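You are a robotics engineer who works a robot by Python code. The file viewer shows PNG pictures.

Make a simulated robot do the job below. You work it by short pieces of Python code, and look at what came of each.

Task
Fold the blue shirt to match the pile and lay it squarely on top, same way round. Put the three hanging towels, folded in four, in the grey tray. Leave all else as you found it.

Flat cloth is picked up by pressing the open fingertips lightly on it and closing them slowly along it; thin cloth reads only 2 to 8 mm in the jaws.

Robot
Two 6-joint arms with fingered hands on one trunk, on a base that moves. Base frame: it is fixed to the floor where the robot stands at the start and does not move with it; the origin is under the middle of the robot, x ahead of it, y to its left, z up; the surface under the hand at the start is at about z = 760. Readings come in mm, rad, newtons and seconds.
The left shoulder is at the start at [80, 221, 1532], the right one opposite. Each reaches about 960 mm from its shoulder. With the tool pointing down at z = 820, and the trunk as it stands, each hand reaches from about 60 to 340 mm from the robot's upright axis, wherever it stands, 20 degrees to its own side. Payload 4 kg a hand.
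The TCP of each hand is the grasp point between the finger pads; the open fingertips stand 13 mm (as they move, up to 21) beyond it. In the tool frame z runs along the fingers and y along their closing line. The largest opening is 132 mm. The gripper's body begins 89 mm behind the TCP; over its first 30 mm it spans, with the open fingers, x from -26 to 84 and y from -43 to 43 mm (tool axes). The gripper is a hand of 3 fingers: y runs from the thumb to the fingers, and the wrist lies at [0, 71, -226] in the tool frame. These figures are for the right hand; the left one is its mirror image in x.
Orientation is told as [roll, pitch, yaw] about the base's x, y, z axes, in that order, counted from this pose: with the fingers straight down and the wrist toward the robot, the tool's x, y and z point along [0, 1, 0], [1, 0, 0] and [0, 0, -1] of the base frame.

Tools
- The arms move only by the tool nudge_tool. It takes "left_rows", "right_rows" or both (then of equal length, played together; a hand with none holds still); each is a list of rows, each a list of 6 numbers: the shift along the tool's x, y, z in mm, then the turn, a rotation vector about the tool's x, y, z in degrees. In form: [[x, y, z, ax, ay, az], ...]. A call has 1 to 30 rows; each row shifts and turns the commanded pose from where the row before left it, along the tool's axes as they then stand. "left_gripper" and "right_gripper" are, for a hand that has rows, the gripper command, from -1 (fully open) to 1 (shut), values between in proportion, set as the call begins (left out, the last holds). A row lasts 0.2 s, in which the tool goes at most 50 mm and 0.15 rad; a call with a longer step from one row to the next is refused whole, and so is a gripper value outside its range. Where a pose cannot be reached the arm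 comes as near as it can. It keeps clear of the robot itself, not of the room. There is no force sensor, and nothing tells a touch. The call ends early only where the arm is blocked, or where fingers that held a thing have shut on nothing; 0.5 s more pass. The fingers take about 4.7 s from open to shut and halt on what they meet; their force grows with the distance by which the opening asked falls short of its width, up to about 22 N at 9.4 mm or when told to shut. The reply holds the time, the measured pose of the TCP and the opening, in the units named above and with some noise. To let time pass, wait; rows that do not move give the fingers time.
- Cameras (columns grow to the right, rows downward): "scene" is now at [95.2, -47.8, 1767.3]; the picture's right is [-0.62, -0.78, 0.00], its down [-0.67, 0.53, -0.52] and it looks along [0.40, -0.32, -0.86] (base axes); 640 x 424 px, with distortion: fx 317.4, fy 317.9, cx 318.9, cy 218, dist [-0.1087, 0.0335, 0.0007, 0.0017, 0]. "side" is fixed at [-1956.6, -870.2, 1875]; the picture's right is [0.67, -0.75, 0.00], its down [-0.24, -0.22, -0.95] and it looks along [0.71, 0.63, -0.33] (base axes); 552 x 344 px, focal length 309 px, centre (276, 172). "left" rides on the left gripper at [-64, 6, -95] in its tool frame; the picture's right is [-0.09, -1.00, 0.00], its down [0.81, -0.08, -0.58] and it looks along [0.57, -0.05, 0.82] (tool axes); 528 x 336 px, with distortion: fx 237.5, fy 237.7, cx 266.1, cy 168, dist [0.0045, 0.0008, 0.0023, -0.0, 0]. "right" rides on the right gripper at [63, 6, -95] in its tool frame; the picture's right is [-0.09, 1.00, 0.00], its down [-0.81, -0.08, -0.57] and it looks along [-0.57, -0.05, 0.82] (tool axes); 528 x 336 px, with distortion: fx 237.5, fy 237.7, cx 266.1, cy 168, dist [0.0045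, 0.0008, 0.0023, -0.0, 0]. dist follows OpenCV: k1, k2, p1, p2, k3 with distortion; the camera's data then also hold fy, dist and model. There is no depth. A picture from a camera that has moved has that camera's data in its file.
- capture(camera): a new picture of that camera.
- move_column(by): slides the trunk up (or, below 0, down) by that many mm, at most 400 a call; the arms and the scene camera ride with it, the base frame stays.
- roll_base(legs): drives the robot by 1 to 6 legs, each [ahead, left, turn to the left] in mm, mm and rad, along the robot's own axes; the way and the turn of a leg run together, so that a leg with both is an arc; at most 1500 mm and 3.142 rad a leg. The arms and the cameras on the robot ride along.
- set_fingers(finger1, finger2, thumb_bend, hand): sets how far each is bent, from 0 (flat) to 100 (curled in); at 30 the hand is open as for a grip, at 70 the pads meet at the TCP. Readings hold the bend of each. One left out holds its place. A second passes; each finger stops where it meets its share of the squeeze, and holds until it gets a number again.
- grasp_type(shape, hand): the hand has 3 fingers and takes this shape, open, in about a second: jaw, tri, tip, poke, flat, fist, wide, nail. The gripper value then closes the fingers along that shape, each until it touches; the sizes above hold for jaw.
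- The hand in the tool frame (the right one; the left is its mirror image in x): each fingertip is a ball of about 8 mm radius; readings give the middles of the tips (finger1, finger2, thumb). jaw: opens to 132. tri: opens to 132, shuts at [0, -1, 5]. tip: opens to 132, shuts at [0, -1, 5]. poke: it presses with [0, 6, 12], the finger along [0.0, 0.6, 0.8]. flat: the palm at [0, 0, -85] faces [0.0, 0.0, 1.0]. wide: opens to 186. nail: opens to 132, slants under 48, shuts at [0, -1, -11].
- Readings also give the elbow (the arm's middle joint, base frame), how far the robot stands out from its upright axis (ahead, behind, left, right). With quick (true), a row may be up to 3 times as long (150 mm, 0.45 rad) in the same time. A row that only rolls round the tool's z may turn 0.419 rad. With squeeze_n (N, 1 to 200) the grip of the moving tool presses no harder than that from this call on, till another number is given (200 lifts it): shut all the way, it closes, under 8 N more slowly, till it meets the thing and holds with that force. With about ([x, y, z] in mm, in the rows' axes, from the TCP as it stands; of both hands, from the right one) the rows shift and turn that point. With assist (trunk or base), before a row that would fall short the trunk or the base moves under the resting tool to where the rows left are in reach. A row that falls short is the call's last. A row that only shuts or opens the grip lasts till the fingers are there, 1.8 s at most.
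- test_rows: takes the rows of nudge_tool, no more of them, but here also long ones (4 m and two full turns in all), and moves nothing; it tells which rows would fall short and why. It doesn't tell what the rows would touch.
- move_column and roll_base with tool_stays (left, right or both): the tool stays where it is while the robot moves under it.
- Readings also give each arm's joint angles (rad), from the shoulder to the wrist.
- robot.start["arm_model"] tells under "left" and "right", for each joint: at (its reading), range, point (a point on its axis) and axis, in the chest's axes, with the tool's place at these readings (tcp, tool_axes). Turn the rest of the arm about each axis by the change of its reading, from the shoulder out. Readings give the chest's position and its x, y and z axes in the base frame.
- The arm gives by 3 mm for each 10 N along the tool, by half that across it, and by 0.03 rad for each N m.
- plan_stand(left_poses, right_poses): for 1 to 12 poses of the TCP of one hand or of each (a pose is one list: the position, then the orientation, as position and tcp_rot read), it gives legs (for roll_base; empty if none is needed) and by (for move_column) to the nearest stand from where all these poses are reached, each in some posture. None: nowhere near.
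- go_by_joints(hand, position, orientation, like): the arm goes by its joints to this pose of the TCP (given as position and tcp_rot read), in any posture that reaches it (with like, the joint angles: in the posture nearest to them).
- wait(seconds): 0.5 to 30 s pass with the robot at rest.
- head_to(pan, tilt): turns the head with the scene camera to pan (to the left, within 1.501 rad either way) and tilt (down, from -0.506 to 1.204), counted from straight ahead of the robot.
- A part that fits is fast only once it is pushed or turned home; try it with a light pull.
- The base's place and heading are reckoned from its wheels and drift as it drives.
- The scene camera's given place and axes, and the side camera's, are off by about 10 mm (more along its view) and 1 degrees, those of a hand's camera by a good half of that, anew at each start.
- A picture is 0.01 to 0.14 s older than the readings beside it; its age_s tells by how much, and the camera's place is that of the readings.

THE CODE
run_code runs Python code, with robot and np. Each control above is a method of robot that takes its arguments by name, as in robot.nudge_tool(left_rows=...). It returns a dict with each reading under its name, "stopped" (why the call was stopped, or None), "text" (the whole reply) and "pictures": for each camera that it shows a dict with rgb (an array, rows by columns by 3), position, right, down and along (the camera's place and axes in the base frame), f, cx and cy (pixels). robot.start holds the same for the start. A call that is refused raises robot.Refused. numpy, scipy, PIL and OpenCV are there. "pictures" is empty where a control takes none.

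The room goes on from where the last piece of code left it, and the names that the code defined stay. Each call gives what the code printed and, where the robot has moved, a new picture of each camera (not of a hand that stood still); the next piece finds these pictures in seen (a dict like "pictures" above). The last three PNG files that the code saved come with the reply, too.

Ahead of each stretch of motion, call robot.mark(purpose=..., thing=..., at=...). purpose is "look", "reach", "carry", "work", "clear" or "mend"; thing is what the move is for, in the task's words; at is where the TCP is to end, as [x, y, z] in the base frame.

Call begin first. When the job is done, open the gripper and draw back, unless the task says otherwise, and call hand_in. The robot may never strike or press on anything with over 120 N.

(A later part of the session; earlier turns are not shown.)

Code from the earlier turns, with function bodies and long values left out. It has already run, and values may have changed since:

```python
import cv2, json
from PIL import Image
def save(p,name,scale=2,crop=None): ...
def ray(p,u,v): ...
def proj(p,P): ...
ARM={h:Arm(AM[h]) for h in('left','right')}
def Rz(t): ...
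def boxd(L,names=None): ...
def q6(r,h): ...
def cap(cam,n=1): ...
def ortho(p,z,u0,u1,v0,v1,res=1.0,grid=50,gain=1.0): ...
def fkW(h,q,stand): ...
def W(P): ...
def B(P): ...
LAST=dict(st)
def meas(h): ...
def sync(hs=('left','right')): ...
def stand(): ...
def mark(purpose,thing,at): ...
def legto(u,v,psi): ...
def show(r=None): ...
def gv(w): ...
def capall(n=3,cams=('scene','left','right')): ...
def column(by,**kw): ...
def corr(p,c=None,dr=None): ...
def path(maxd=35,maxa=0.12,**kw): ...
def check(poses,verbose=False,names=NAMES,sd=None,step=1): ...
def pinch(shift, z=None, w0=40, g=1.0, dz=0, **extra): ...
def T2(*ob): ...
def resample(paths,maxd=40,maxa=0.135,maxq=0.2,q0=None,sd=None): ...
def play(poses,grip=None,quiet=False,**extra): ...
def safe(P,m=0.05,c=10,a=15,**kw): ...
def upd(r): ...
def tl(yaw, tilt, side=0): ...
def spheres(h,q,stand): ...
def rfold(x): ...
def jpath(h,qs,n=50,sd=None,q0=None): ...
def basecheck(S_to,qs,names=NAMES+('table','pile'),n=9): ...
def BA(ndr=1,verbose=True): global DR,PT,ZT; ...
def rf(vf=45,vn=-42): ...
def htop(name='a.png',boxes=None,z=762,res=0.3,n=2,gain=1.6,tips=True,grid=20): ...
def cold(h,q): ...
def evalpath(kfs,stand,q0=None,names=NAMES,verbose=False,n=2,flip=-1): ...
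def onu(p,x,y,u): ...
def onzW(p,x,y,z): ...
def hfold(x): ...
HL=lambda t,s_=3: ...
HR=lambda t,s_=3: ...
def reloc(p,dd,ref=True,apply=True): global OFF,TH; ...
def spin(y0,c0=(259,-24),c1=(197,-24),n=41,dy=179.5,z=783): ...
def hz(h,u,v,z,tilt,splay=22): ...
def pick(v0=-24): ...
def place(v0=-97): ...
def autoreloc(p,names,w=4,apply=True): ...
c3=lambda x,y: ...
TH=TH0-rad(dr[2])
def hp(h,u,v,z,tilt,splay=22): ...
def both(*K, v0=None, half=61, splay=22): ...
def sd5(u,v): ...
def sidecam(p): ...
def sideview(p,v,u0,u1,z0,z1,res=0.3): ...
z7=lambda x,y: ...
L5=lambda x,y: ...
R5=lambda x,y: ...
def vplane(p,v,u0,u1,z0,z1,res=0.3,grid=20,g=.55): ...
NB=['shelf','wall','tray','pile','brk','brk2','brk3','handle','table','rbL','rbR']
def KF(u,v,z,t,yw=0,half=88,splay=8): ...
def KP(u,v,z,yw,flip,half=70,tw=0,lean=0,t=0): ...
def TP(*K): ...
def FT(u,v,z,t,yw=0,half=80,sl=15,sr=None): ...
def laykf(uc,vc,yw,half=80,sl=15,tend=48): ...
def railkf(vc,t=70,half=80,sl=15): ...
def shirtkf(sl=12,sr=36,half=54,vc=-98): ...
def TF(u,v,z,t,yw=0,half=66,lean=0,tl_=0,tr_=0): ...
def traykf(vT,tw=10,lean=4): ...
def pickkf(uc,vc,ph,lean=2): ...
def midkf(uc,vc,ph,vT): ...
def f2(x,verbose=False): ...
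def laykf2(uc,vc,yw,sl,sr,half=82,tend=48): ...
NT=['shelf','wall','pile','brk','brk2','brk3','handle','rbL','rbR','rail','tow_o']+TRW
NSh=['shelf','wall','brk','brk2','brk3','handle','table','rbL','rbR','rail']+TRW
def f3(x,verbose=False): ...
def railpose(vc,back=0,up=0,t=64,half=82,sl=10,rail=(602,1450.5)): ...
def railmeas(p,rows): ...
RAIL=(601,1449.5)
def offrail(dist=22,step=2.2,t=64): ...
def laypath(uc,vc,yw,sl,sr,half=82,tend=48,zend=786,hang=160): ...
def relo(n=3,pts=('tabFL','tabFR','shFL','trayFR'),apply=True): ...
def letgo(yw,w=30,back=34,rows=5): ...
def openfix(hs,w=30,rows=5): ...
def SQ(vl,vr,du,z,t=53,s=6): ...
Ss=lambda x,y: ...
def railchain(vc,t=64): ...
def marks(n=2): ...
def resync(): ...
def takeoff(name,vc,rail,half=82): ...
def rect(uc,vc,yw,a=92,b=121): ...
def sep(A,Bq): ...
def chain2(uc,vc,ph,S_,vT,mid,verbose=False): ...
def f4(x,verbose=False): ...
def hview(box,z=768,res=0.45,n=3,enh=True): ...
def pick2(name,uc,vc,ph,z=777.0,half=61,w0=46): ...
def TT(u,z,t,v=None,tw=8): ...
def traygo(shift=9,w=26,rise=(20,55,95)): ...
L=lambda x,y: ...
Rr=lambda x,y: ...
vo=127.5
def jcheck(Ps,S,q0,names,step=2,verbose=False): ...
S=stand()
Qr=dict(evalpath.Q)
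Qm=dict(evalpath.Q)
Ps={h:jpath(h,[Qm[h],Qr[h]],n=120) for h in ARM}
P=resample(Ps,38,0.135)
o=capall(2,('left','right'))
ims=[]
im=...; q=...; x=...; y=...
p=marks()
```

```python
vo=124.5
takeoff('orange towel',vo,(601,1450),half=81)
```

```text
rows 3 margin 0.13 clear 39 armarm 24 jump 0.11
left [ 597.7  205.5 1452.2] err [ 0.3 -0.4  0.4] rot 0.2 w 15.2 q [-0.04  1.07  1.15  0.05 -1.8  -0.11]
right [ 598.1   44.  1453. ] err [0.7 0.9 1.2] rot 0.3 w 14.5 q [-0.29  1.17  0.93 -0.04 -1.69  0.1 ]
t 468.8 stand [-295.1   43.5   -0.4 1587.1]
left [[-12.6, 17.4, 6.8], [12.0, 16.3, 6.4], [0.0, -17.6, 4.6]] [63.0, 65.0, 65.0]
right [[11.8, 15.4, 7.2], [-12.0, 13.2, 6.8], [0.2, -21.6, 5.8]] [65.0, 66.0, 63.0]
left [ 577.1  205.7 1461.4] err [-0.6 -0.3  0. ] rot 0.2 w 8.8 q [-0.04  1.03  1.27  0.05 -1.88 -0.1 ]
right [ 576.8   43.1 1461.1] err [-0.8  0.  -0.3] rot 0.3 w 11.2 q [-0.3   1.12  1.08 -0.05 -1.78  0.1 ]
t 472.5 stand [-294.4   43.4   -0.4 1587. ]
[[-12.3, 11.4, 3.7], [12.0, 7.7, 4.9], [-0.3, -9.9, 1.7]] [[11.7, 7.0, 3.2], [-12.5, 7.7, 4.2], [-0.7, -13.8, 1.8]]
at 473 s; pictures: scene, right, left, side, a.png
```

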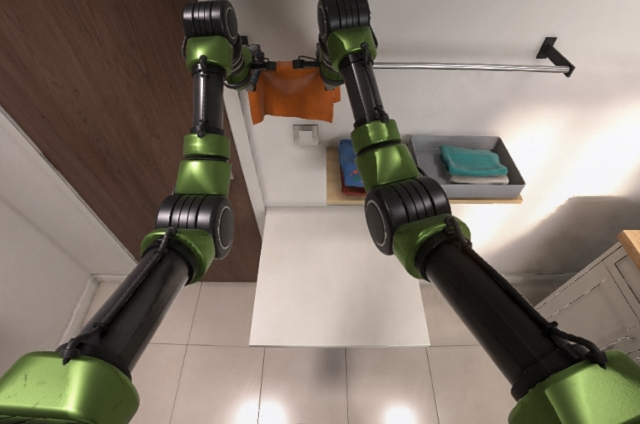

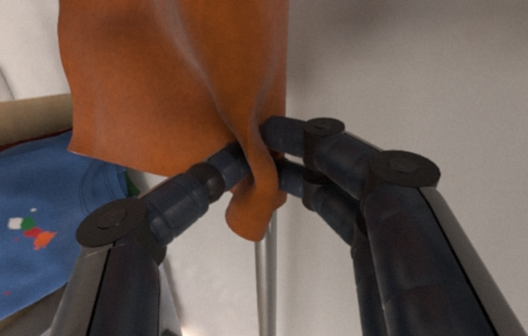

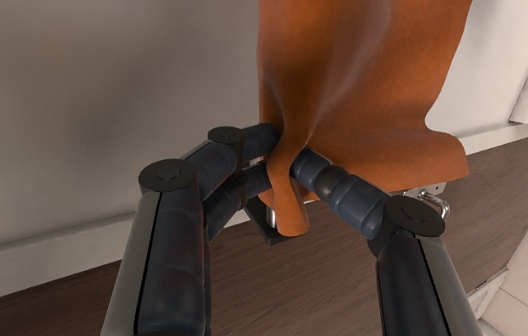

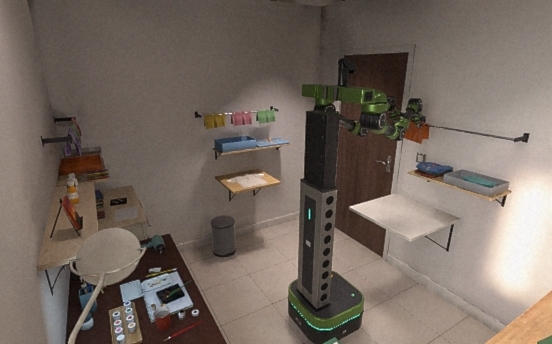

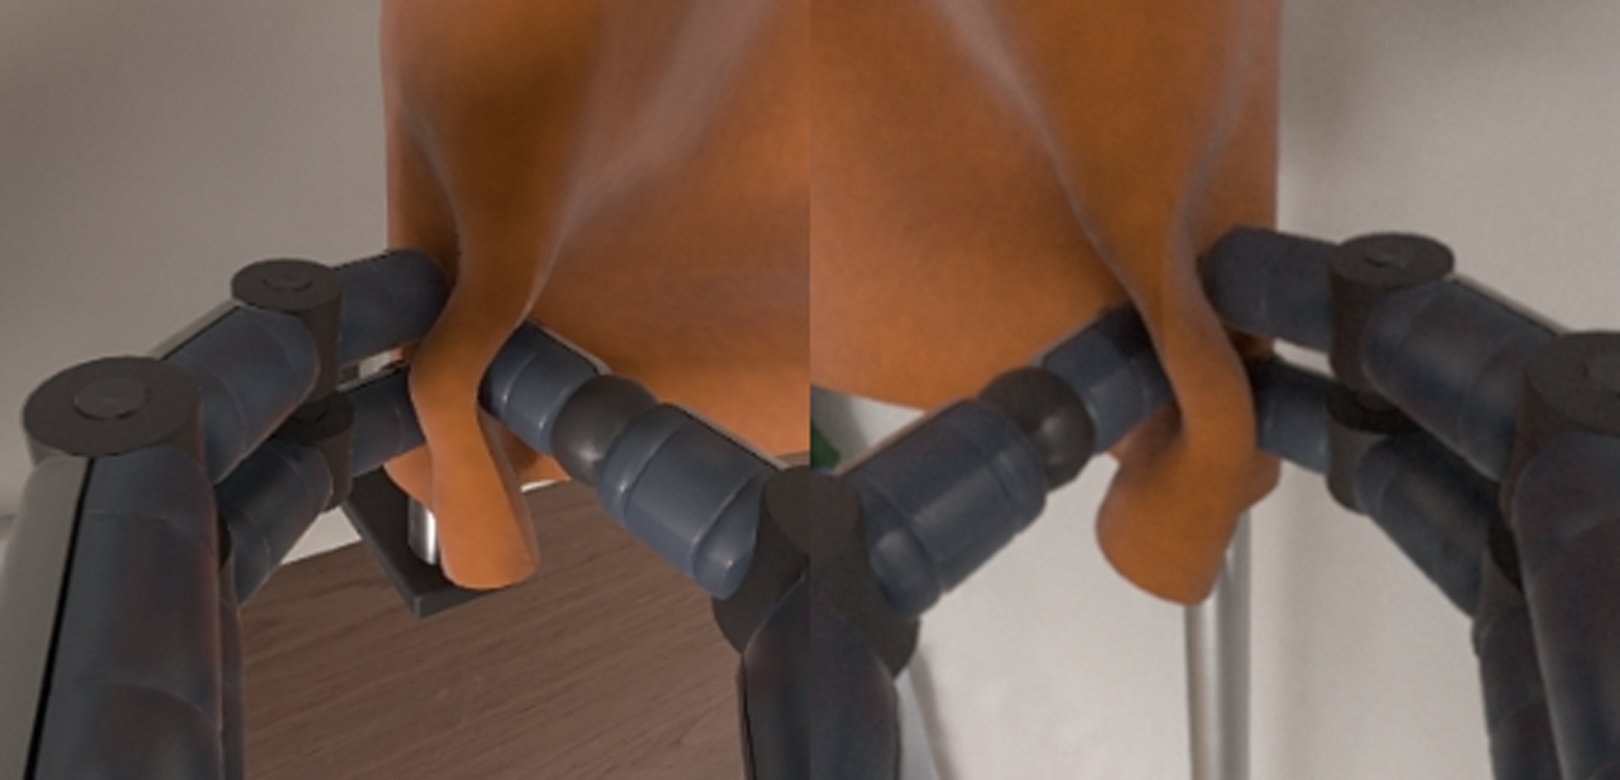

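```python
K=[FT(520,vo,1472,75,0,81,10),FT(400,vo,1450,86,0,81,10),FT(270,vo-35,1320,80,-8,81,11,13),FT(195,15,1135,72,-22,81,13,18)]
P=path(maxd=32,**TP(*K));check(P,names=NB,verbose=True,step=2)
Qe=dict(evalpath.Q)
S2=(-96,-134,-0.5,1469)
LP=laypath(354,-126,-47,16,28,half=81,tend=43,zend=791,hang=165);LP[0]=FT(425,-200,965,70,-43,81,16,26)
st={h:fkW(h,Qe[h],S2) for h in ARM};print({h:st[h][0].round() for h in ARM})
print(evalpath([st]+LP,S2,q0=Qe,names=NB,verbose=True,n=2))
```

```text
l [ 559  206 1469] [-0.   0.9  1.4  0.1 -1.9 -0.1] m0.15 rbL 62 | r [ 559   43 1469] [-0.3  1.   1.2 -0.1 -1.8  0.1] m0.24 wall 163 | aa 25
l [ 501  206 1471] [-0.   0.7  1.8  0.1 -1.9 -0.1] m0.15 rbL 111 | r [ 502   44 1471] [-0.3  0.8  1.6 -0.1 -1.8  0.1] m0.23 wall 225 | aa 27
l [ 441  206 1461] [-0.   0.6  2.   0.1 -1.8 -0.1] m0.17 rbL 168 | r [ 442   44 1461] [-0.4  0.6  1.9 -0.1 -1.8  0.1] m0.24 pile 263 | aa 28
l [ 385  205 1443] [-0.   0.4  2.2  0.1 -1.8 -0.1] m0.19 rbL 222 | r [ 384   43 1443] [-0.5  0.5  2.1 -0.2 -1.8  0.2] m0.24 pile 263 | aa 29
l [ 342  196 1407] [-0.   0.3  2.3  0.1 -1.8 -0.1] m0.18 rbL 264 | r [ 335   34 1407] [-0.5  0.3  2.2 -0.2 -1.8  0.2] m0.21 pile 258 | aa 31
l [ 307  183 1363] [-0.1  0.1  2.4  0.2 -1.8 -0.1] m0.20 rbL 301 | r [ 293   22 1363] [-0.5  0.2  2.3 -0.3 -1.8  0.3] m0.24 pile 256 | aa 33
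l [ 279  168 1316] [-0.1 -0.   2.4  0.2 -1.7 -0.2] m0.20 pile 296 | r [ 256    8 1316] [-0.6  0.   2.3 -0.3 -1.7  0.3] m0.24 pile 262 | aa 35
l [ 258  150 1267] [-0.1 -0.1  2.3  0.2 -1.6 -0.3] m0.23 pile 287 | r [ 224   -8 1267] [-0.6 -0.1  2.3 -0.3 -1.6  0.4] m0.23 pile 275 | aa 39
l [ 241  128 1215] [-0.1 -0.2  2.3  0.2 -1.5 -0.3] m0.31 pile 272 | r [ 197  -28 1215] [-0.6 -0.3  2.3 -0.3 -1.5  0.5] m0.26 pile 283 | aa 42
l [ 229  103 1162] [-0.2 -0.2  2.1  0.2 -1.4 -0.4] m0.42 pile 261 | r [ 174  -49 1162] [-0.6 -0.4  2.2 -0.3 -1.4  0.6] m0.32 pile 295 | aa 45
l [ 225   90 1135] [-0.2 -0.2  2.1  0.2 -1.3 -0.4] m0.49 pile 257 | r [ 165  -60 1135] [-0.6 -0.4  2.2 -0.3 -1.4  0.7] m0.36 pile 303 | aa 47
rows 20 margin 0.15 clear 62 armarm 25 jump 0.36
{'left': array([ 424.,  -88., 1017.]), 'right': array([ 363., -238., 1017.])}
l [ 424  -88 1017] [-0.2 -0.2  2.1  0.2 -1.3 -0.4] m0.49 shelf 44 | r [ 363 -238 1017] [-0.6 -0.4  2.2 -0.3 -1.4  0.7] m0.36 shelf 108 | aa 47
l [ 452 -114  991] [-0.2 -0.1  1.9  0.3 -1.4 -0.6] m0.65 shelf 32 | r [ 366 -249  991] [-0.6 -0.4  2.1 -0.4 -1.4  0.8] m0.45 shelf 110 | aa 55
l [ 480 -141  965] [-0.2  0.1  1.6  0.4 -1.4 -0.9] m0.64 shelf 27 | r [ 370 -259  965] [-0.6 -0.3  2.  -0.4 -1.4  0.9] m0.54 shelf 117 | aa 68
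l [ 476 -137  939] [-0.2  0.1  1.6  0.4 -1.4 -0.9] m0.62 shelf 26 | r [ 361 -251  939] [-0.6 -0.3  2.  -0.4 -1.4  1. ] m0.59 shelf 135 | aa 67
l [ 471 -133  913] [-0.2  0.1  1.5  0.3 -1.4 -0.9] m0.61 shelf 20 | r [ 353 -243  913] [-0.7 -0.3  1.9 -0.3 -1.4  1. ] m0.59 table 124 | aa 67
l [ 446 -105  882] [-0.1  0.   1.5  0.3 -1.4 -1. ] m0.62 shelf 43 | r [ 327 -216  882] [-0.8 -0.3  1.8 -0.3 -1.4  1.1] m0.59 table 96 | aa 64
l [420 -78 850] [-0.1 -0.   1.5  0.2 -1.4 -1. ] m0.63 table 67 | r [ 302 -189  850] [-0.9 -0.2  1.8 -0.2 -1.4  1.2] m0.60 table 67 | aa 61
l [392 -48 820] [-0.1 -0.1  1.5  0.1 -1.4 -1. ] m0.61 table 42 | r [ 274 -159  820] [-0.9 -0.2  1.7 -0.1 -1.4  1.3] m0.59 table 42 | aa 56
l [364 -18 791] [-0.  -0.1  1.5  0.  -1.4 -1.1] m0.61 table 17 | r [ 246 -129  791] [-1.  -0.2  1.6 -0.  -1.4  1.3] m0.60 table 17 | aa 50
(np.float64(0.3612888501466607), np.float64(16.865423489475575), np.float64(46.80874243230967), np.float64(0.2536030721303947))
at 473 s; pictures: none, as the robot has not moved
```

```python
for (uc,vc) in((354,-126),(335,-120),(320,-115)):
    print(uc,vc,np.round(evalpath([TF(uc,vc,830,0,44,61,3),TF(uc,vc,777,0,44,61,3)],S2,names=NSh,n=1),2))
mark('carry','orange towel',(345,-12,791))
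K=[FT(520,vo,1472,75,0,81,10),FT(400,vo,1450,86,0,81,10),FT(265,vo-35,1320,80,-8,81,11,13),FT(182,15,1135,72,-24,81,13,18)]
P=path(maxd=32,**TP(*K));safe(P,names=NB)
play(P,grip={'left':1,'right':1},squeeze_n=200)
Qe={h:q6(LAST,h) for h in ARM}
column(-118)
basecheck((-96,-134,-0.5,LAST['chest position'][2]),{h:q6(LAST,h) for h in ARM},names=NB)
```

```text
354 -126 [ 0.41 23.95 33.39  0.19]
335 -120 [ 0.37 23.95 32.96  0.19]
320 -115 [ 0.34 23.95 32.35  0.19]
rows 20 margin 0.15 clear 63 armarm 25 jump 0.19
left [ 215.4   88.3 1134.5] err [ 0.5 -0.7 -0.5] rot 0.4 w 7.0 q [-0.2  -0.24  2.09  0.23 -1.34 -0.43]
right [ 147.8  -59.9 1136.1] err [-1.2 -0.9  1.1] rot 0.3 w 8.4 q [-0.67 -0.41  2.23 -0.38 -1.41  0.74]
t 478.2 stand [-299.7   42.6   -0.4 1587.1]
left [ 215.5   88.4 1017.4] err [0. 0. 0.] rot 0.0 w 7.0 q [-0.2  -0.24  2.1   0.23 -1.34 -0.42]
right [ 147.8  -60.2 1018.9] err [0. 0. 0.] rot 0.0 w 8.4 q [-0.67 -0.41  2.23 -0.38 -1.41  0.74]
t 480.2 stand [-299.8   42.6   -0.4 1469.1]
[([-300, 43, 0], 'table', 224), ([-274, 20, 0], 'table', 224), ([-249, -2, 0], 'shelf', 203), ([-223, -24, 0], 'shelf', 176), ([-198, -46, 0], 'shelf', 151), ([-172, -69, 0], 'shelf', 125), ([-147, -91, 0], 'shelf', 100), ([-121, -113, 0], 'shelf', 75), ([-95, -135, -1], 'shelf', 50)]
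at 480 s; pictures: scene, right, left, side
```

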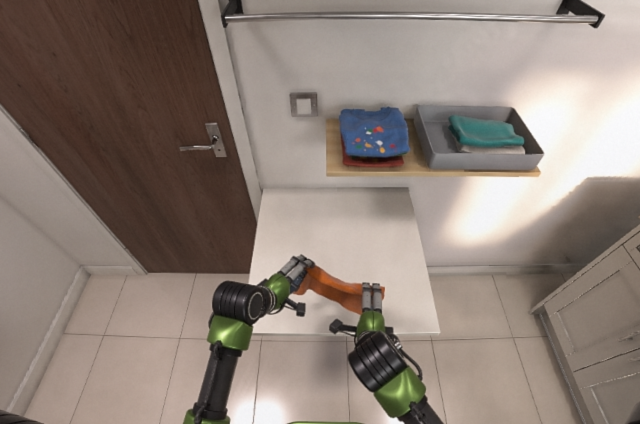

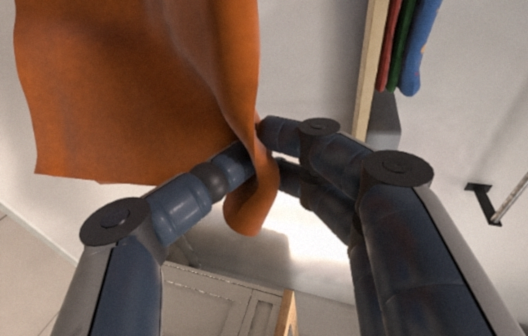

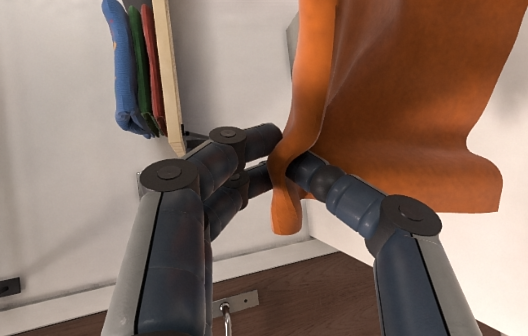

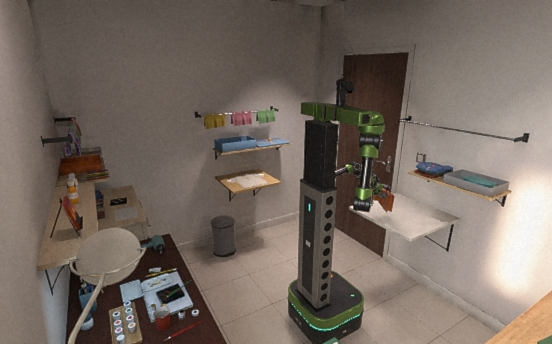

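```python
upd(robot.roll_base(legs=[legto(-96,-134,-0.5)]));sync();show()
p=marks()
```

```text
left [ 422.4  -91.7 1016. ] err [0. 0. 0.] rot 0.0 w 7.0 q [-0.2  -0.24  2.09  0.23 -1.34 -0.43]
right [ 354.2 -239.9 1017.6] err [0. 0. 0.] rot 0.0 w 8.4 q [-0.67 -0.41  2.23 -0.38 -1.41  0.74]
t 482.7 stand [ -92.8 -137.1   -0.4 1469. ]
at 483 s; pictures: scene, right, left, side, s.png
```

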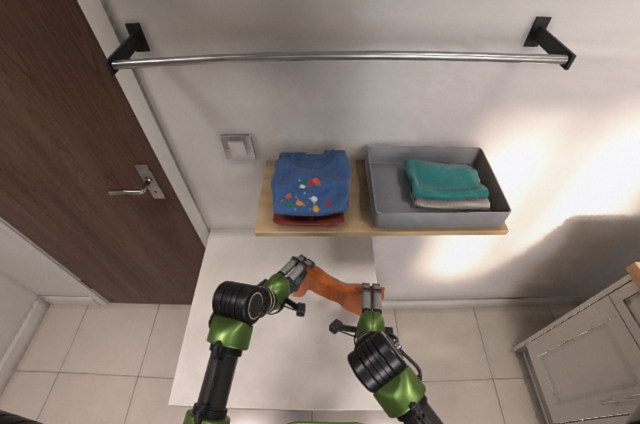

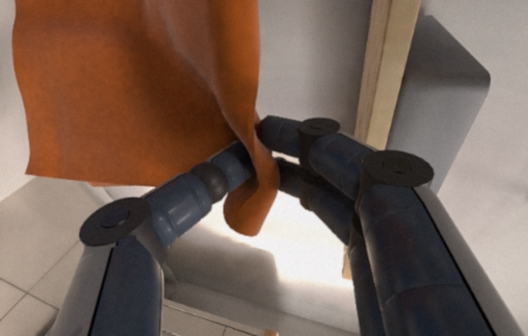

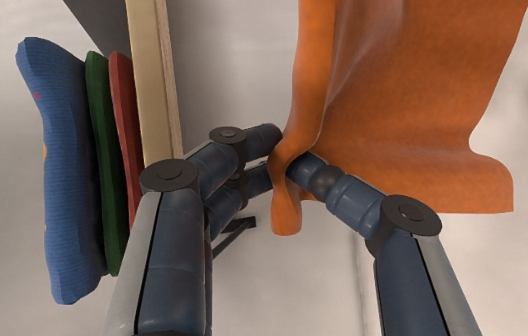

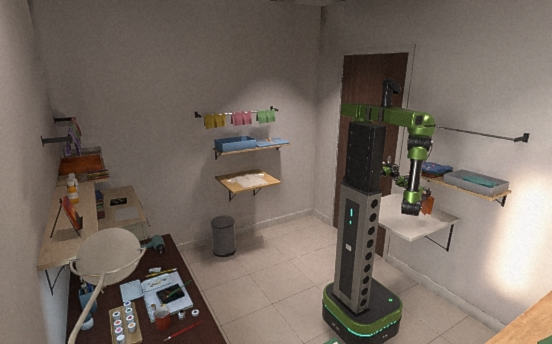

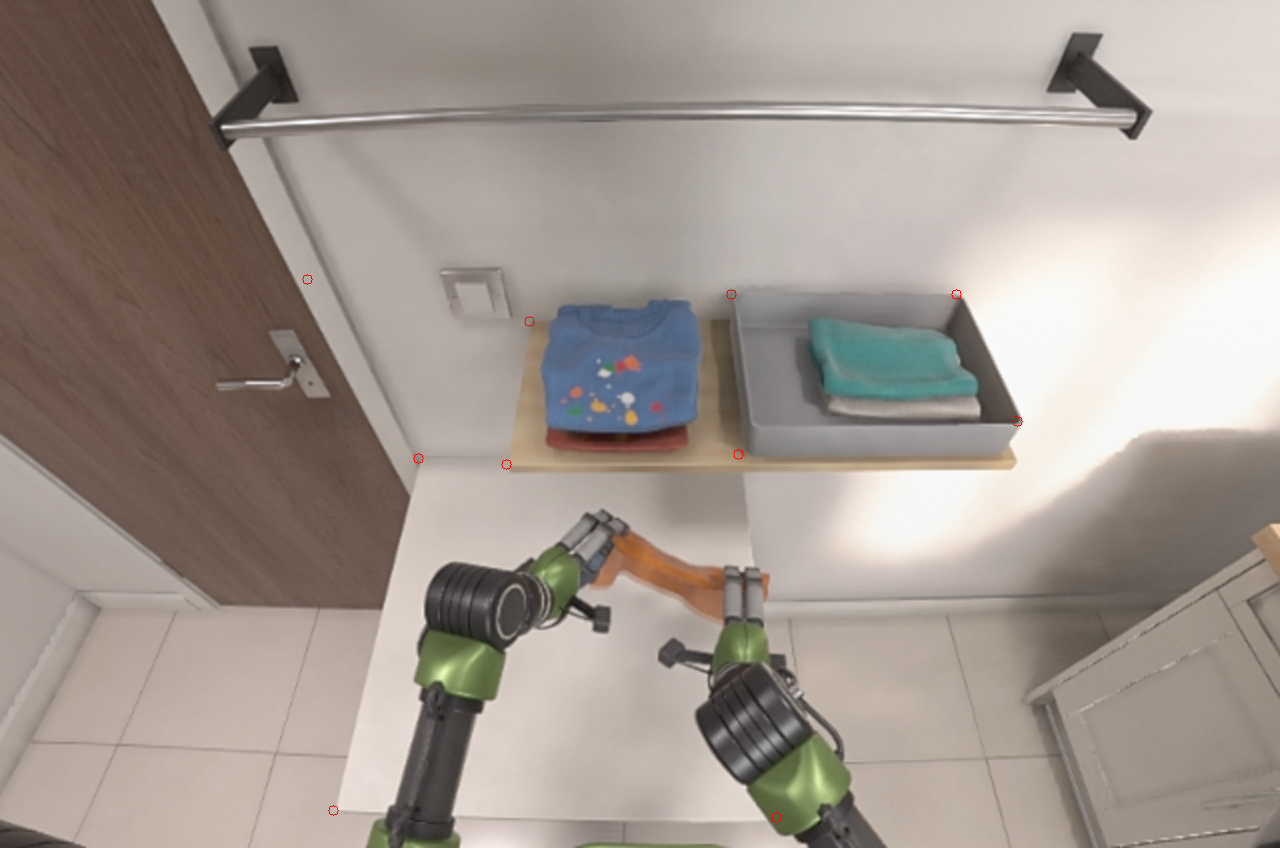

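```python
reloc(p,{'tabFL':(169,405),'tabFR':(391,410),'shFL':(255,232),'tabBL':(211,229)},apply=True);sync();show()
o=capall(2,('left','right'))
ql,qr=corr(o['left']),corr(o['right'])
# bottom corners under the assumption that they hang in the plane of the fold
def onplane(p,x,y,P0,n):
    o_,dd=ray(p,x,y);o_=W(o_);dd=dd@Rz(TH);return o_+dd*((P0-o_)@n)/(dd@n)
a,b=meas('left')[0],meas('right')[0];e=(a-b)/np.linalg.norm(a-b);n=np.cross(e,[0,0,1])
print(n,onplane(ql,512,212,a+n*10,n).round(),onplane(qr,26,175,a+n*10,n).round())
im=np.hstack([o[h]['rgb'] for h in('left','right')]);save((255*(im/255.)**.8).astype(np.uint8),'a.png',1.5)
```

```text
shift [-0.8 -6.9] turn -0.11 res [-0.5  0.6  2.2  0.8 -2.  -1.5  0.3  0.1]
left [ 423.5  -84.7 1016. ] err [0. 0. 0.] rot 0.0 w 7.0 q [-0.2  -0.24  2.09  0.23 -1.34 -0.43]
right [ 355.6 -233.1 1017.6] err [0. 0. 0.] rot 0.0 w 8.4 q [-0.67 -0.41  2.23 -0.38 -1.41  0.74]
t 482.7 stand [ -91.6 -131.1   -0.3 1469. ]
[ 0.91 -0.42  0.  ] [470.  -6. 747.] [ 349. -272.  803.]
at 486 s; pictures: a.png
```

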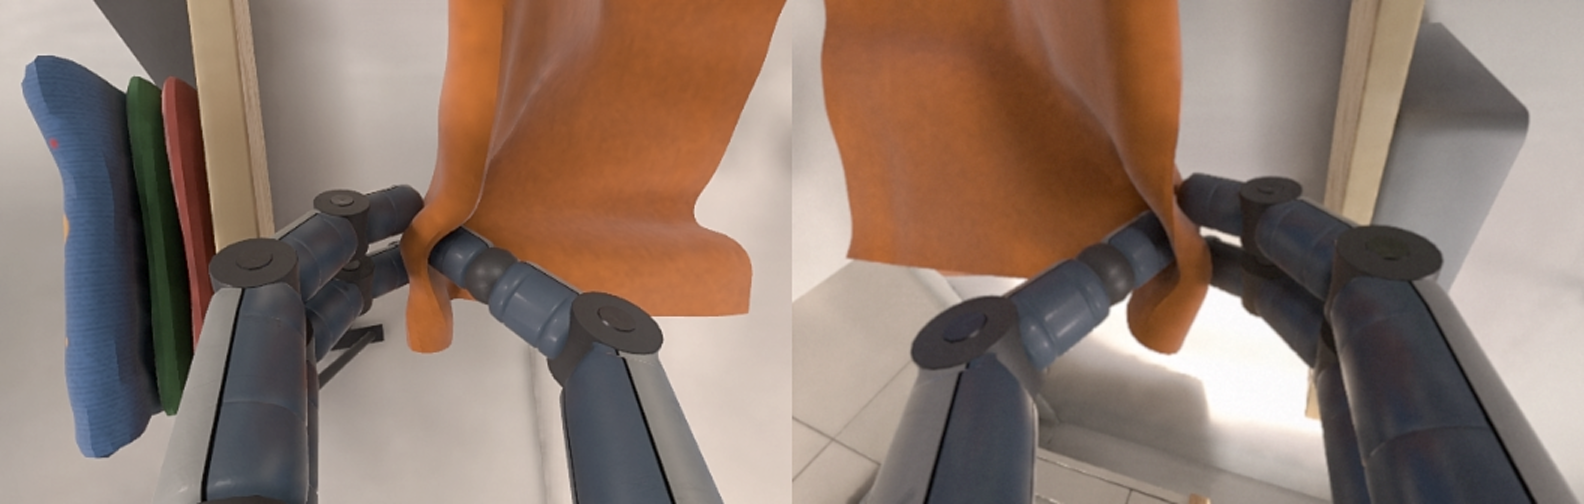

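```python
LP=laypath(335,-118,-47,16,28,half=81,tend=43,zend=791,hang=165);LP[0]=FT(406,-192,965,70,-43,81,16,26)
mark('carry','orange towel',LP[-1]['left'][0])
P=path(maxd=18,**TP(*LP));safe(P,names=NB);play(P)
hview((170,510,-290,50),z=772,res=0.5,enh=False);None
```

```text
rows 19 margin 0.37 clear 17 armarm 50 jump 0.12
left [344.4  -8.8 791.2] err [-0.8  1.3  0.2] rot 0.2 w 7.0 q [-0.02 -0.16  1.58  0.05 -1.39 -1.08]
right [ 225.7 -120.2  791.1] err [-1.   0.4  0.1] rot 0.3 w 8.1 q [-1.08 -0.18  1.6  -0.06 -1.41  1.42]
t 490.7 stand [ -92.8 -129.3   -0.3 1469. ]
at 491 s; pictures: scene, right, left, side, a.png
```

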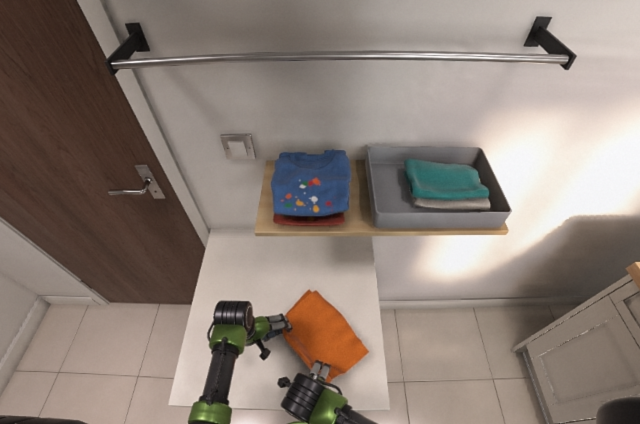

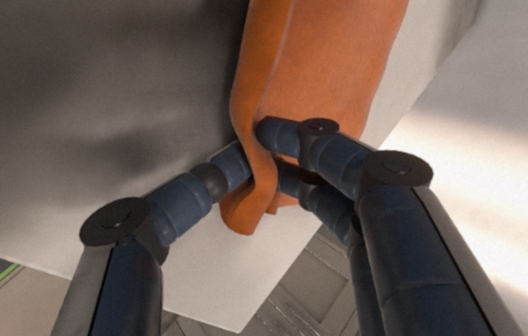

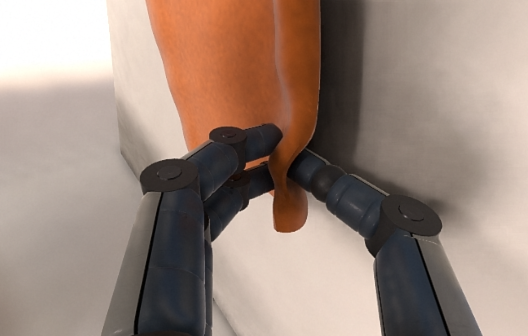

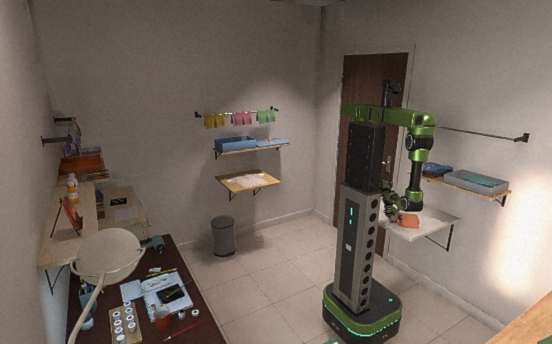

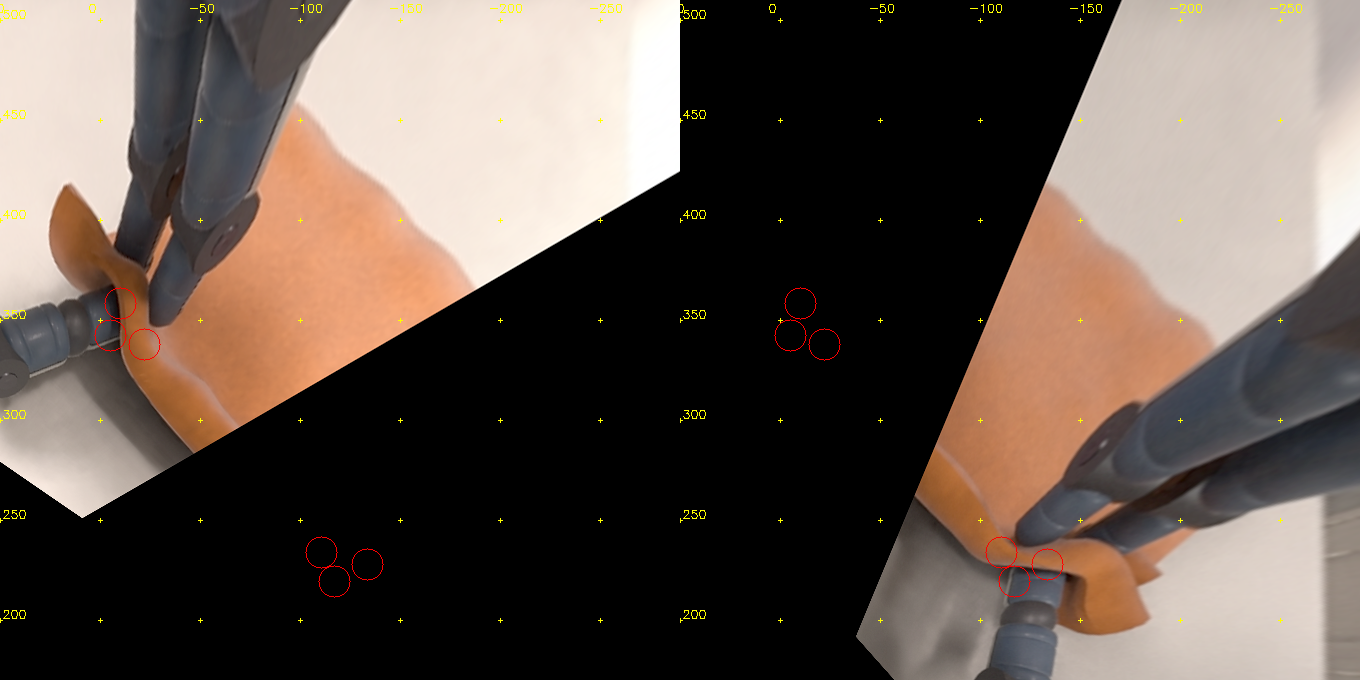

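```python
p=cap('scene',4);p['cam']='scene'
im=ortho(corr(p),768,150,510,-310,50,0.4,50,1.0);Image.fromarray((255*(im/255.)**.75).astype(np.uint8)).save('a.png')
```

```text
at 494 s; pictures: a.png
```

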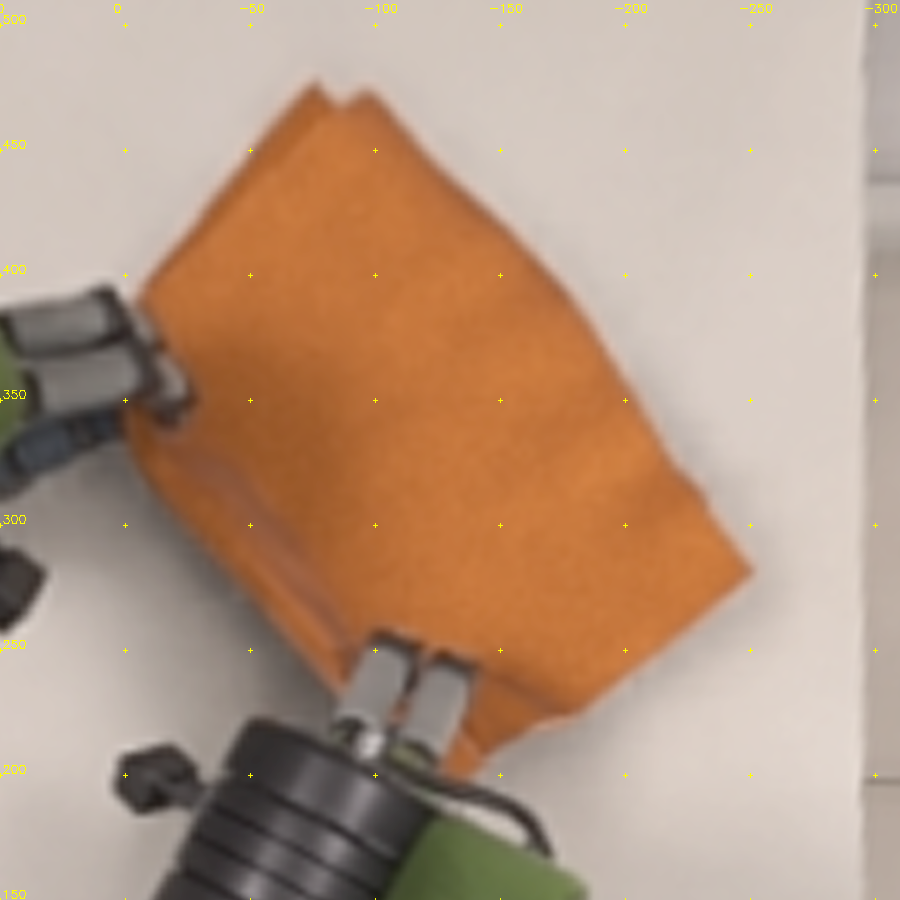

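```python
mark('clear','orange towel',(322,15,800))
K=letgo(-47)
P=path(maxd=18,**K);safe(P,names=NB,c=5);play(P,quiet=True)
mid=dict(left=(np.array([306,8,850.]),tl(-92,24)),right=(np.array([261,-144,865.]),tl(-65,24)))
g=TF(335,-117,830,0,42,61,3)
mark('reach','orange towel',g['left'][0])
P=path(maxd=30,maxa=0.135,**TP(mid,g));safe(P,names=NB,a=12)
play(P,grip={h:gv(46) for h in ARM})
o=hview((170,510,-290,50),z=772,res=0.5,enh=False)
```

```text
rows 2 margin 0.54 clear 24 armarm 44 jump 0.05
rows 17 margin 0.32 clear 39 armarm 22 jump 0.10
left [293.3 -71.7 829.4] err [-0.8  0.  -0.6] rot 0.2 w 46.0 q [-0.68 -0.17  1.74 -0.69 -1.43 -1.65]
right [ 374.7 -162.4  830.1] err [-1.2 -0.1  0.1] rot 0.3 w 46.4 q [-0.38 -0.03  1.6   0.33 -0.95  2.69]
t 500.9 stand [ -92.1 -129.7   -0.2 1469. ]
at 501 s; pictures: scene, right, left, side, a.png
```

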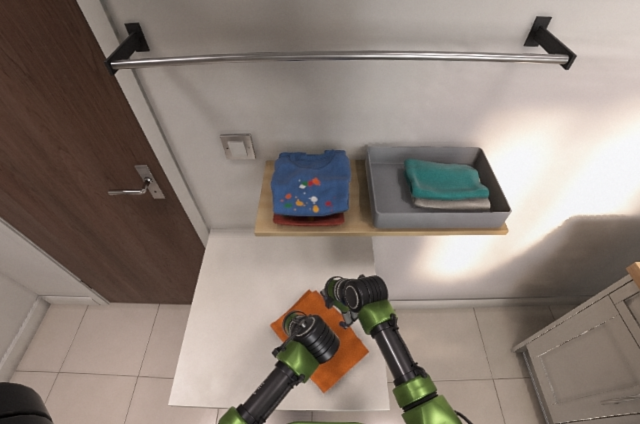

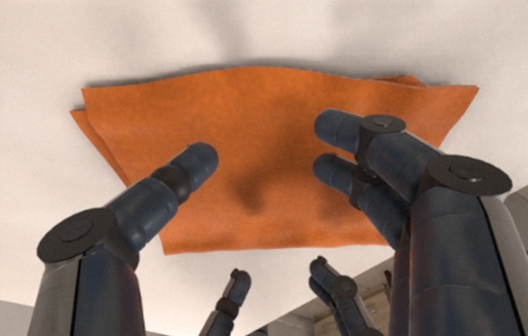

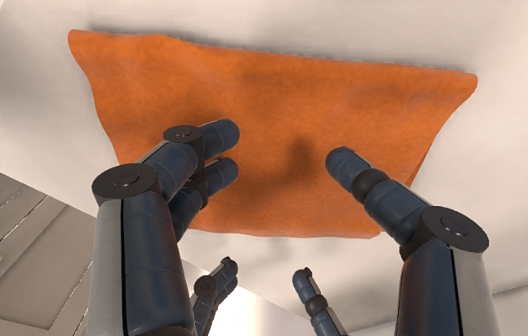

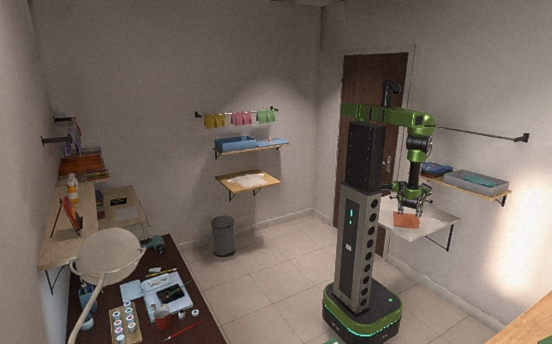

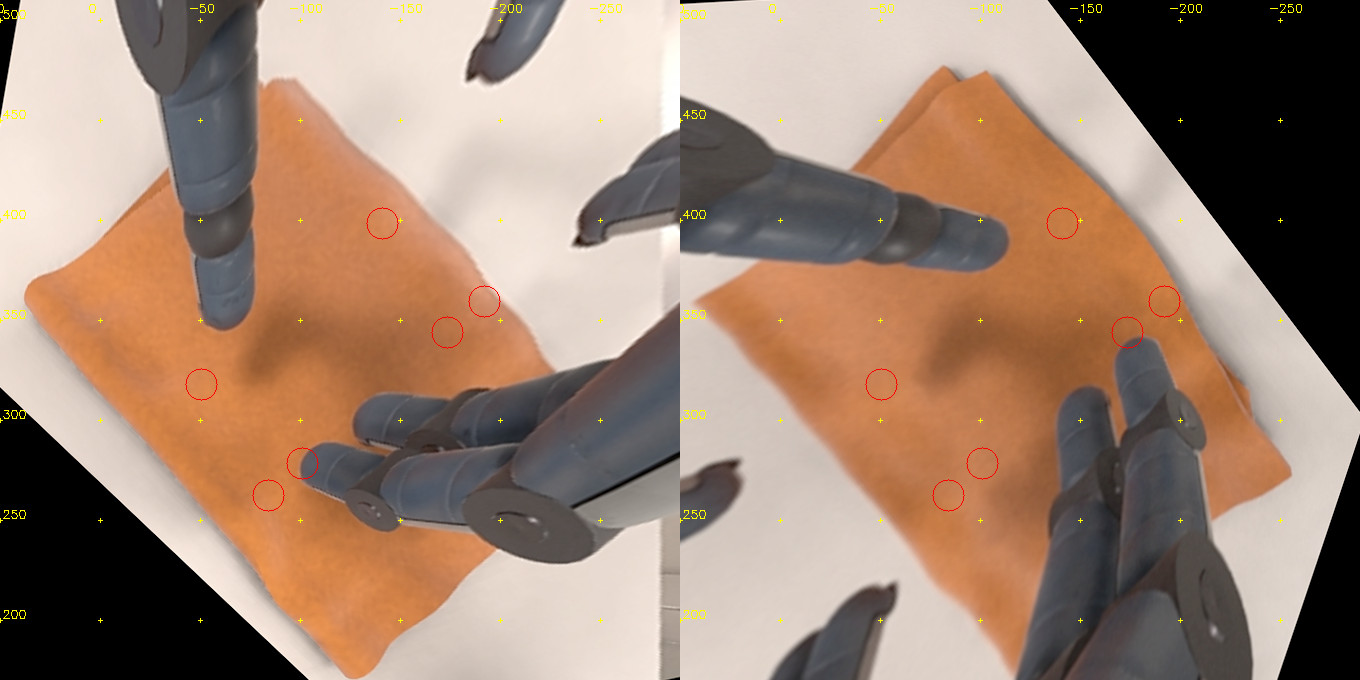

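```python
o=capall(5,('left','right'))
im=o['right']['rgb'][40:160,50:500];a=cv2.resize((255*(im/255.)**.8).astype(np.uint8),None,fx=3.5,fy=3.5,interpolation=cv2.INTER_CUBIC)
im=o['left']['rgb'][10:130,50:500];b=cv2.resize((255*(im/255.)**.8).astype(np.uint8),None,fx=3.5,fy=3.5,interpolation=cv2.INTER_CUBIC)
Image.fromarray(np.vstack([a,b])).save('a.png')
ql,qr=corr(o['left']),corr(o['right'])
print(T2((ql,378,236),(qr,82,88)),T2((ql,477,76),(qr,164,254)))
for nm,q,xy in(('topFar',qr,(82,88)),('botFar',qr,(70,110)),('topNear',qr,(479,86)),('peak',qr,(413,75)),('foldFar',ql,(477,77)),('foldNear',ql,(69,31))):
    print(nm,[onzW(q,*xy,z).round(0) for z in(764,772,780)])
```

```text
(array([481.1, -92.8, 762.9]), [3.9, 3.9]) (array([360.4,  38.4, 773.5]), [0.7, 0.7])
topFar [array([478., -98., 764.]), array([ 474., -104.,  772.]), array([ 471., -109.,  780.])]
botFar [array([481., -76., 764.]), array([477., -83., 772.]), array([474., -90., 780.])]
topNear [array([ 266., -258.,  764.]), array([ 274., -256.,  772.]), array([ 281., -254.,  780.])]
peak [array([ 308., -236.,  764.]), array([ 314., -235.,  772.]), array([ 319., -234.,  780.])]
foldFar [array([368.,  42., 764.]), array([361.,  38., 772.]), array([355.,  35., 780.])]
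foldNear [array([ 168., -131.,  764.]), array([ 171., -125.,  772.]), array([ 174., -120.,  780.])]
at 501 s; pictures: a.png
```

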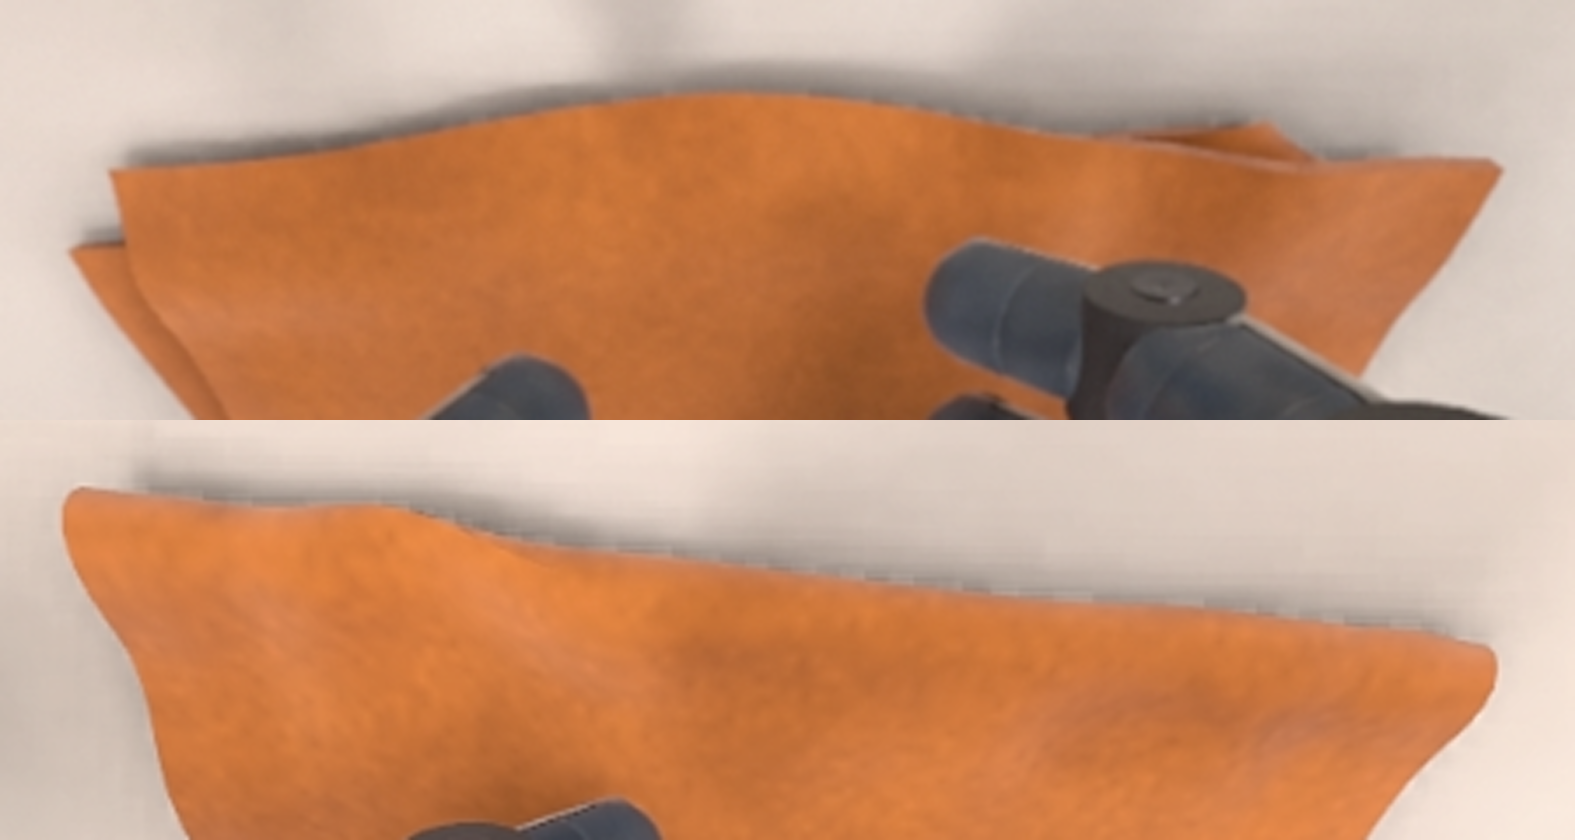

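```python
uc,vc,yw=322.5,-106,42.2
pick2('orange towel',uc,vc,yw,z=777.5)
mark('work','orange towel',TF(uc,vc,822,0,yw,61,3)['left'][0])
pinch({'left':0,'right':0},w0=46,dz=.5)
P=path(maxd=10,**TP(TF(uc,vc,800,0,yw,61,3),TF(uc,vc,822,0,yw,61,3)));safe(P,names=NSh,a=12,c=-5);play(P)
o=capall(2,('left','right'))
im=np.hstack([o[h]['rgb'] for h in('left','right')]);save((255*(im/255.)**.8).astype(np.uint8),'a.png',1.5)
```

```text
rows 5 margin 0.33 clear 90 armarm 33 jump 0.05
left [280.8 -61.3 779.1] err [-0.7 -0.4  1.6] rot 0.4 w 46.2 q [-0.68 -0.19  1.61 -0.7  -1.32 -1.55]
right [ 362.2 -151.7  778.9] err [-1.3 -0.5  1.4] rot 0.4 w 46.6 q [-0.42 -0.02  1.44  0.34 -0.79  2.67]
t 502.6 stand [ -93.6 -129.8   -0.3 1469.2]
[[-11.5, 30.1, 4.9], [11.8, 30.8, 4.7], [0.2, -32.1, 4.5]] [[12.0, 31.6, 5.0], [-12.1, 30.8, 5.5], [0.3, -32.0, 3.7]]
left [281.2 -62.1 779.1] err [-0.3 -1.3  1.1] rot 0.3 w 7.9 q [-0.68 -0.19  1.61 -0.71 -1.32 -1.55]
right [ 361.9 -150.8  779.7] err [-1.6  0.4  1.7] rot 0.4 w 4.6 q [-0.42 -0.02  1.45  0.34 -0.79  2.67]
t 507.1 stand [ -93.2 -129.8   -0.3 1469. ]
left [[-11.9, 8.5, 4.6], [12.3, 5.8, 5.1], [-0.5, -11.9, 2.7]] [70.0, 71.0, 66.0]
right [[11.9, 7.8, 5.2], [-12.0, 7.6, 5.3], [0.1, -11.7, 2.8]] [70.0, 70.0, 68.0]
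rows 5 margin 0.29 clear 34 armarm 32 jump 0.03
left [280.8 -60.9 821.1] err [-0.7 -0.1 -0.9] rot 0.2 w 7.7 q [-0.68 -0.21  1.75 -0.69 -1.41 -1.63]
right [ 360.6 -151.2  822.2] err [-2.8 -0.   0.2] rot 0.4 w 4.6 q [-0.42 -0.05  1.6   0.3  -0.92  2.73]
t 508.8 stand [ -92.4 -129.6   -0.3 1469. ]
at 509 s; pictures: scene, right, left, side, a.png
```

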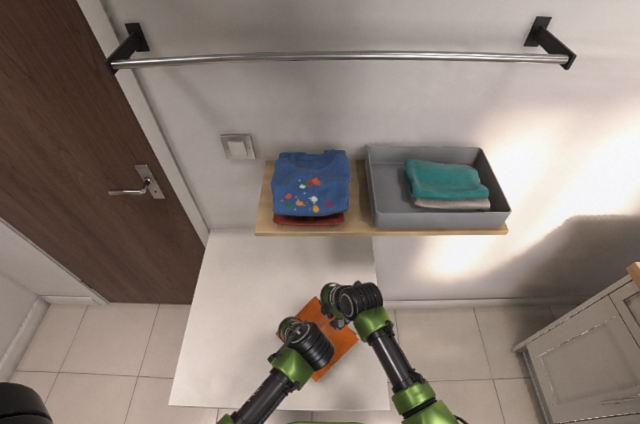

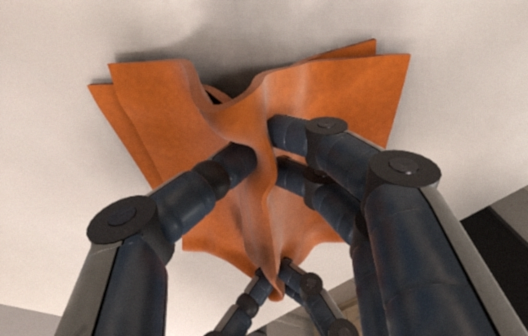

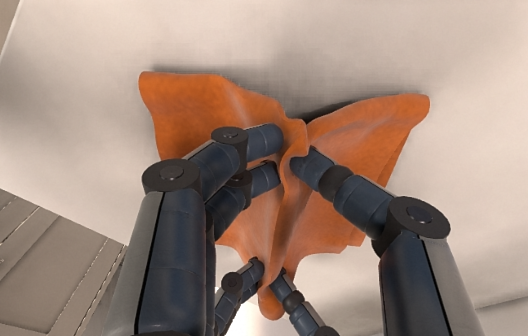

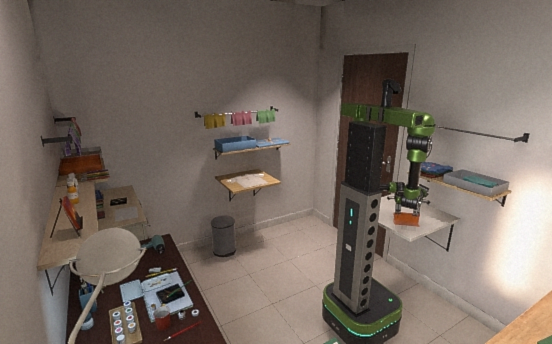

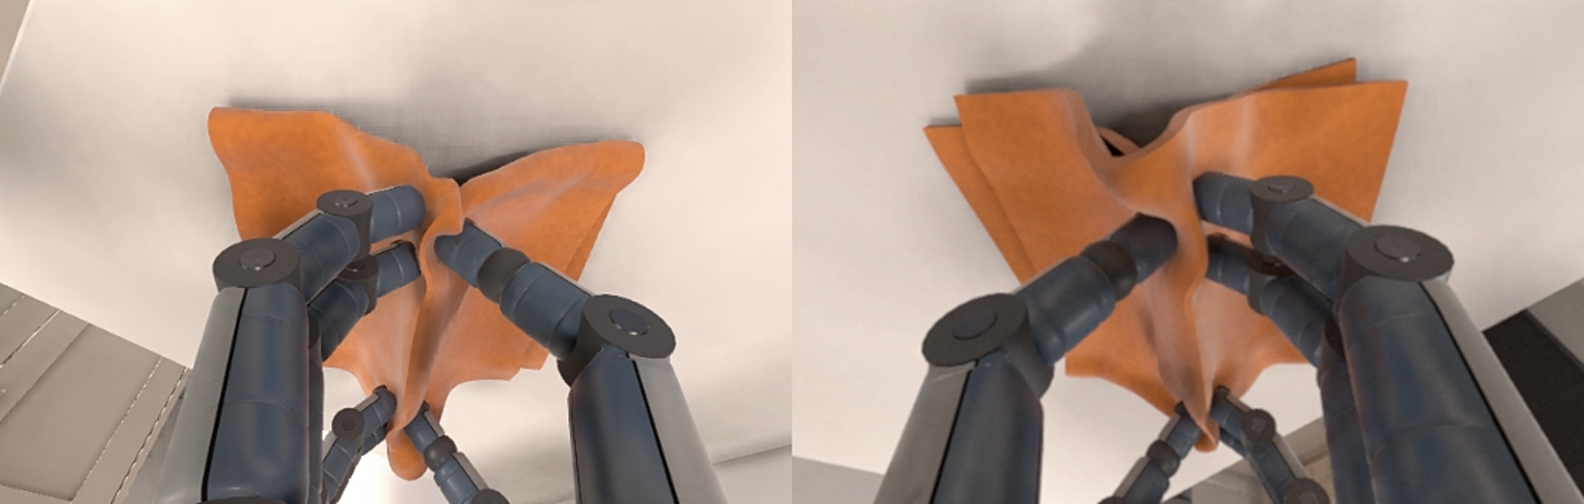

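```python
o=capall(5,('left','right'));ql,qr=corr(o['left']),corr(o['right'])
tf,bf,tn,bn=[onzW(qr,*xy,z) for xy,z in(((109,64),770),((88,85),764),((410,54),770),((375,40),764))]
print(tf.round(),bf.round(),tn.round(),bn.round(),np.linalg.norm(tf-tn),np.linalg.norm(bf-bn))
im=o['right']['rgb'][30:200,140:360];save((255*(im/255.)**.6).astype(np.uint8),'a.png',5)
q={h:q6(LAST,h) for h in ARM};s=stand()
for dz in(0,40,80,118):
    bd=boxd(np.vstack([spheres(h,q[h],(s[0],s[1],s[2],s[3]+dz)) for h in ARM]),NSh+['pile']);print(dz,min(bd,key=bd.get),round(min(bd.values())))
```

```text
[ 449. -121.  770.] [458. -97. 764.] [ 316. -228.  770.] [ 335. -222.  764.] 171.0822944274476 175.1370267693869
0 table 70
40 shelf 85
80 shelf 73
118 shelf 52
at 509 s; pictures: a.png
```

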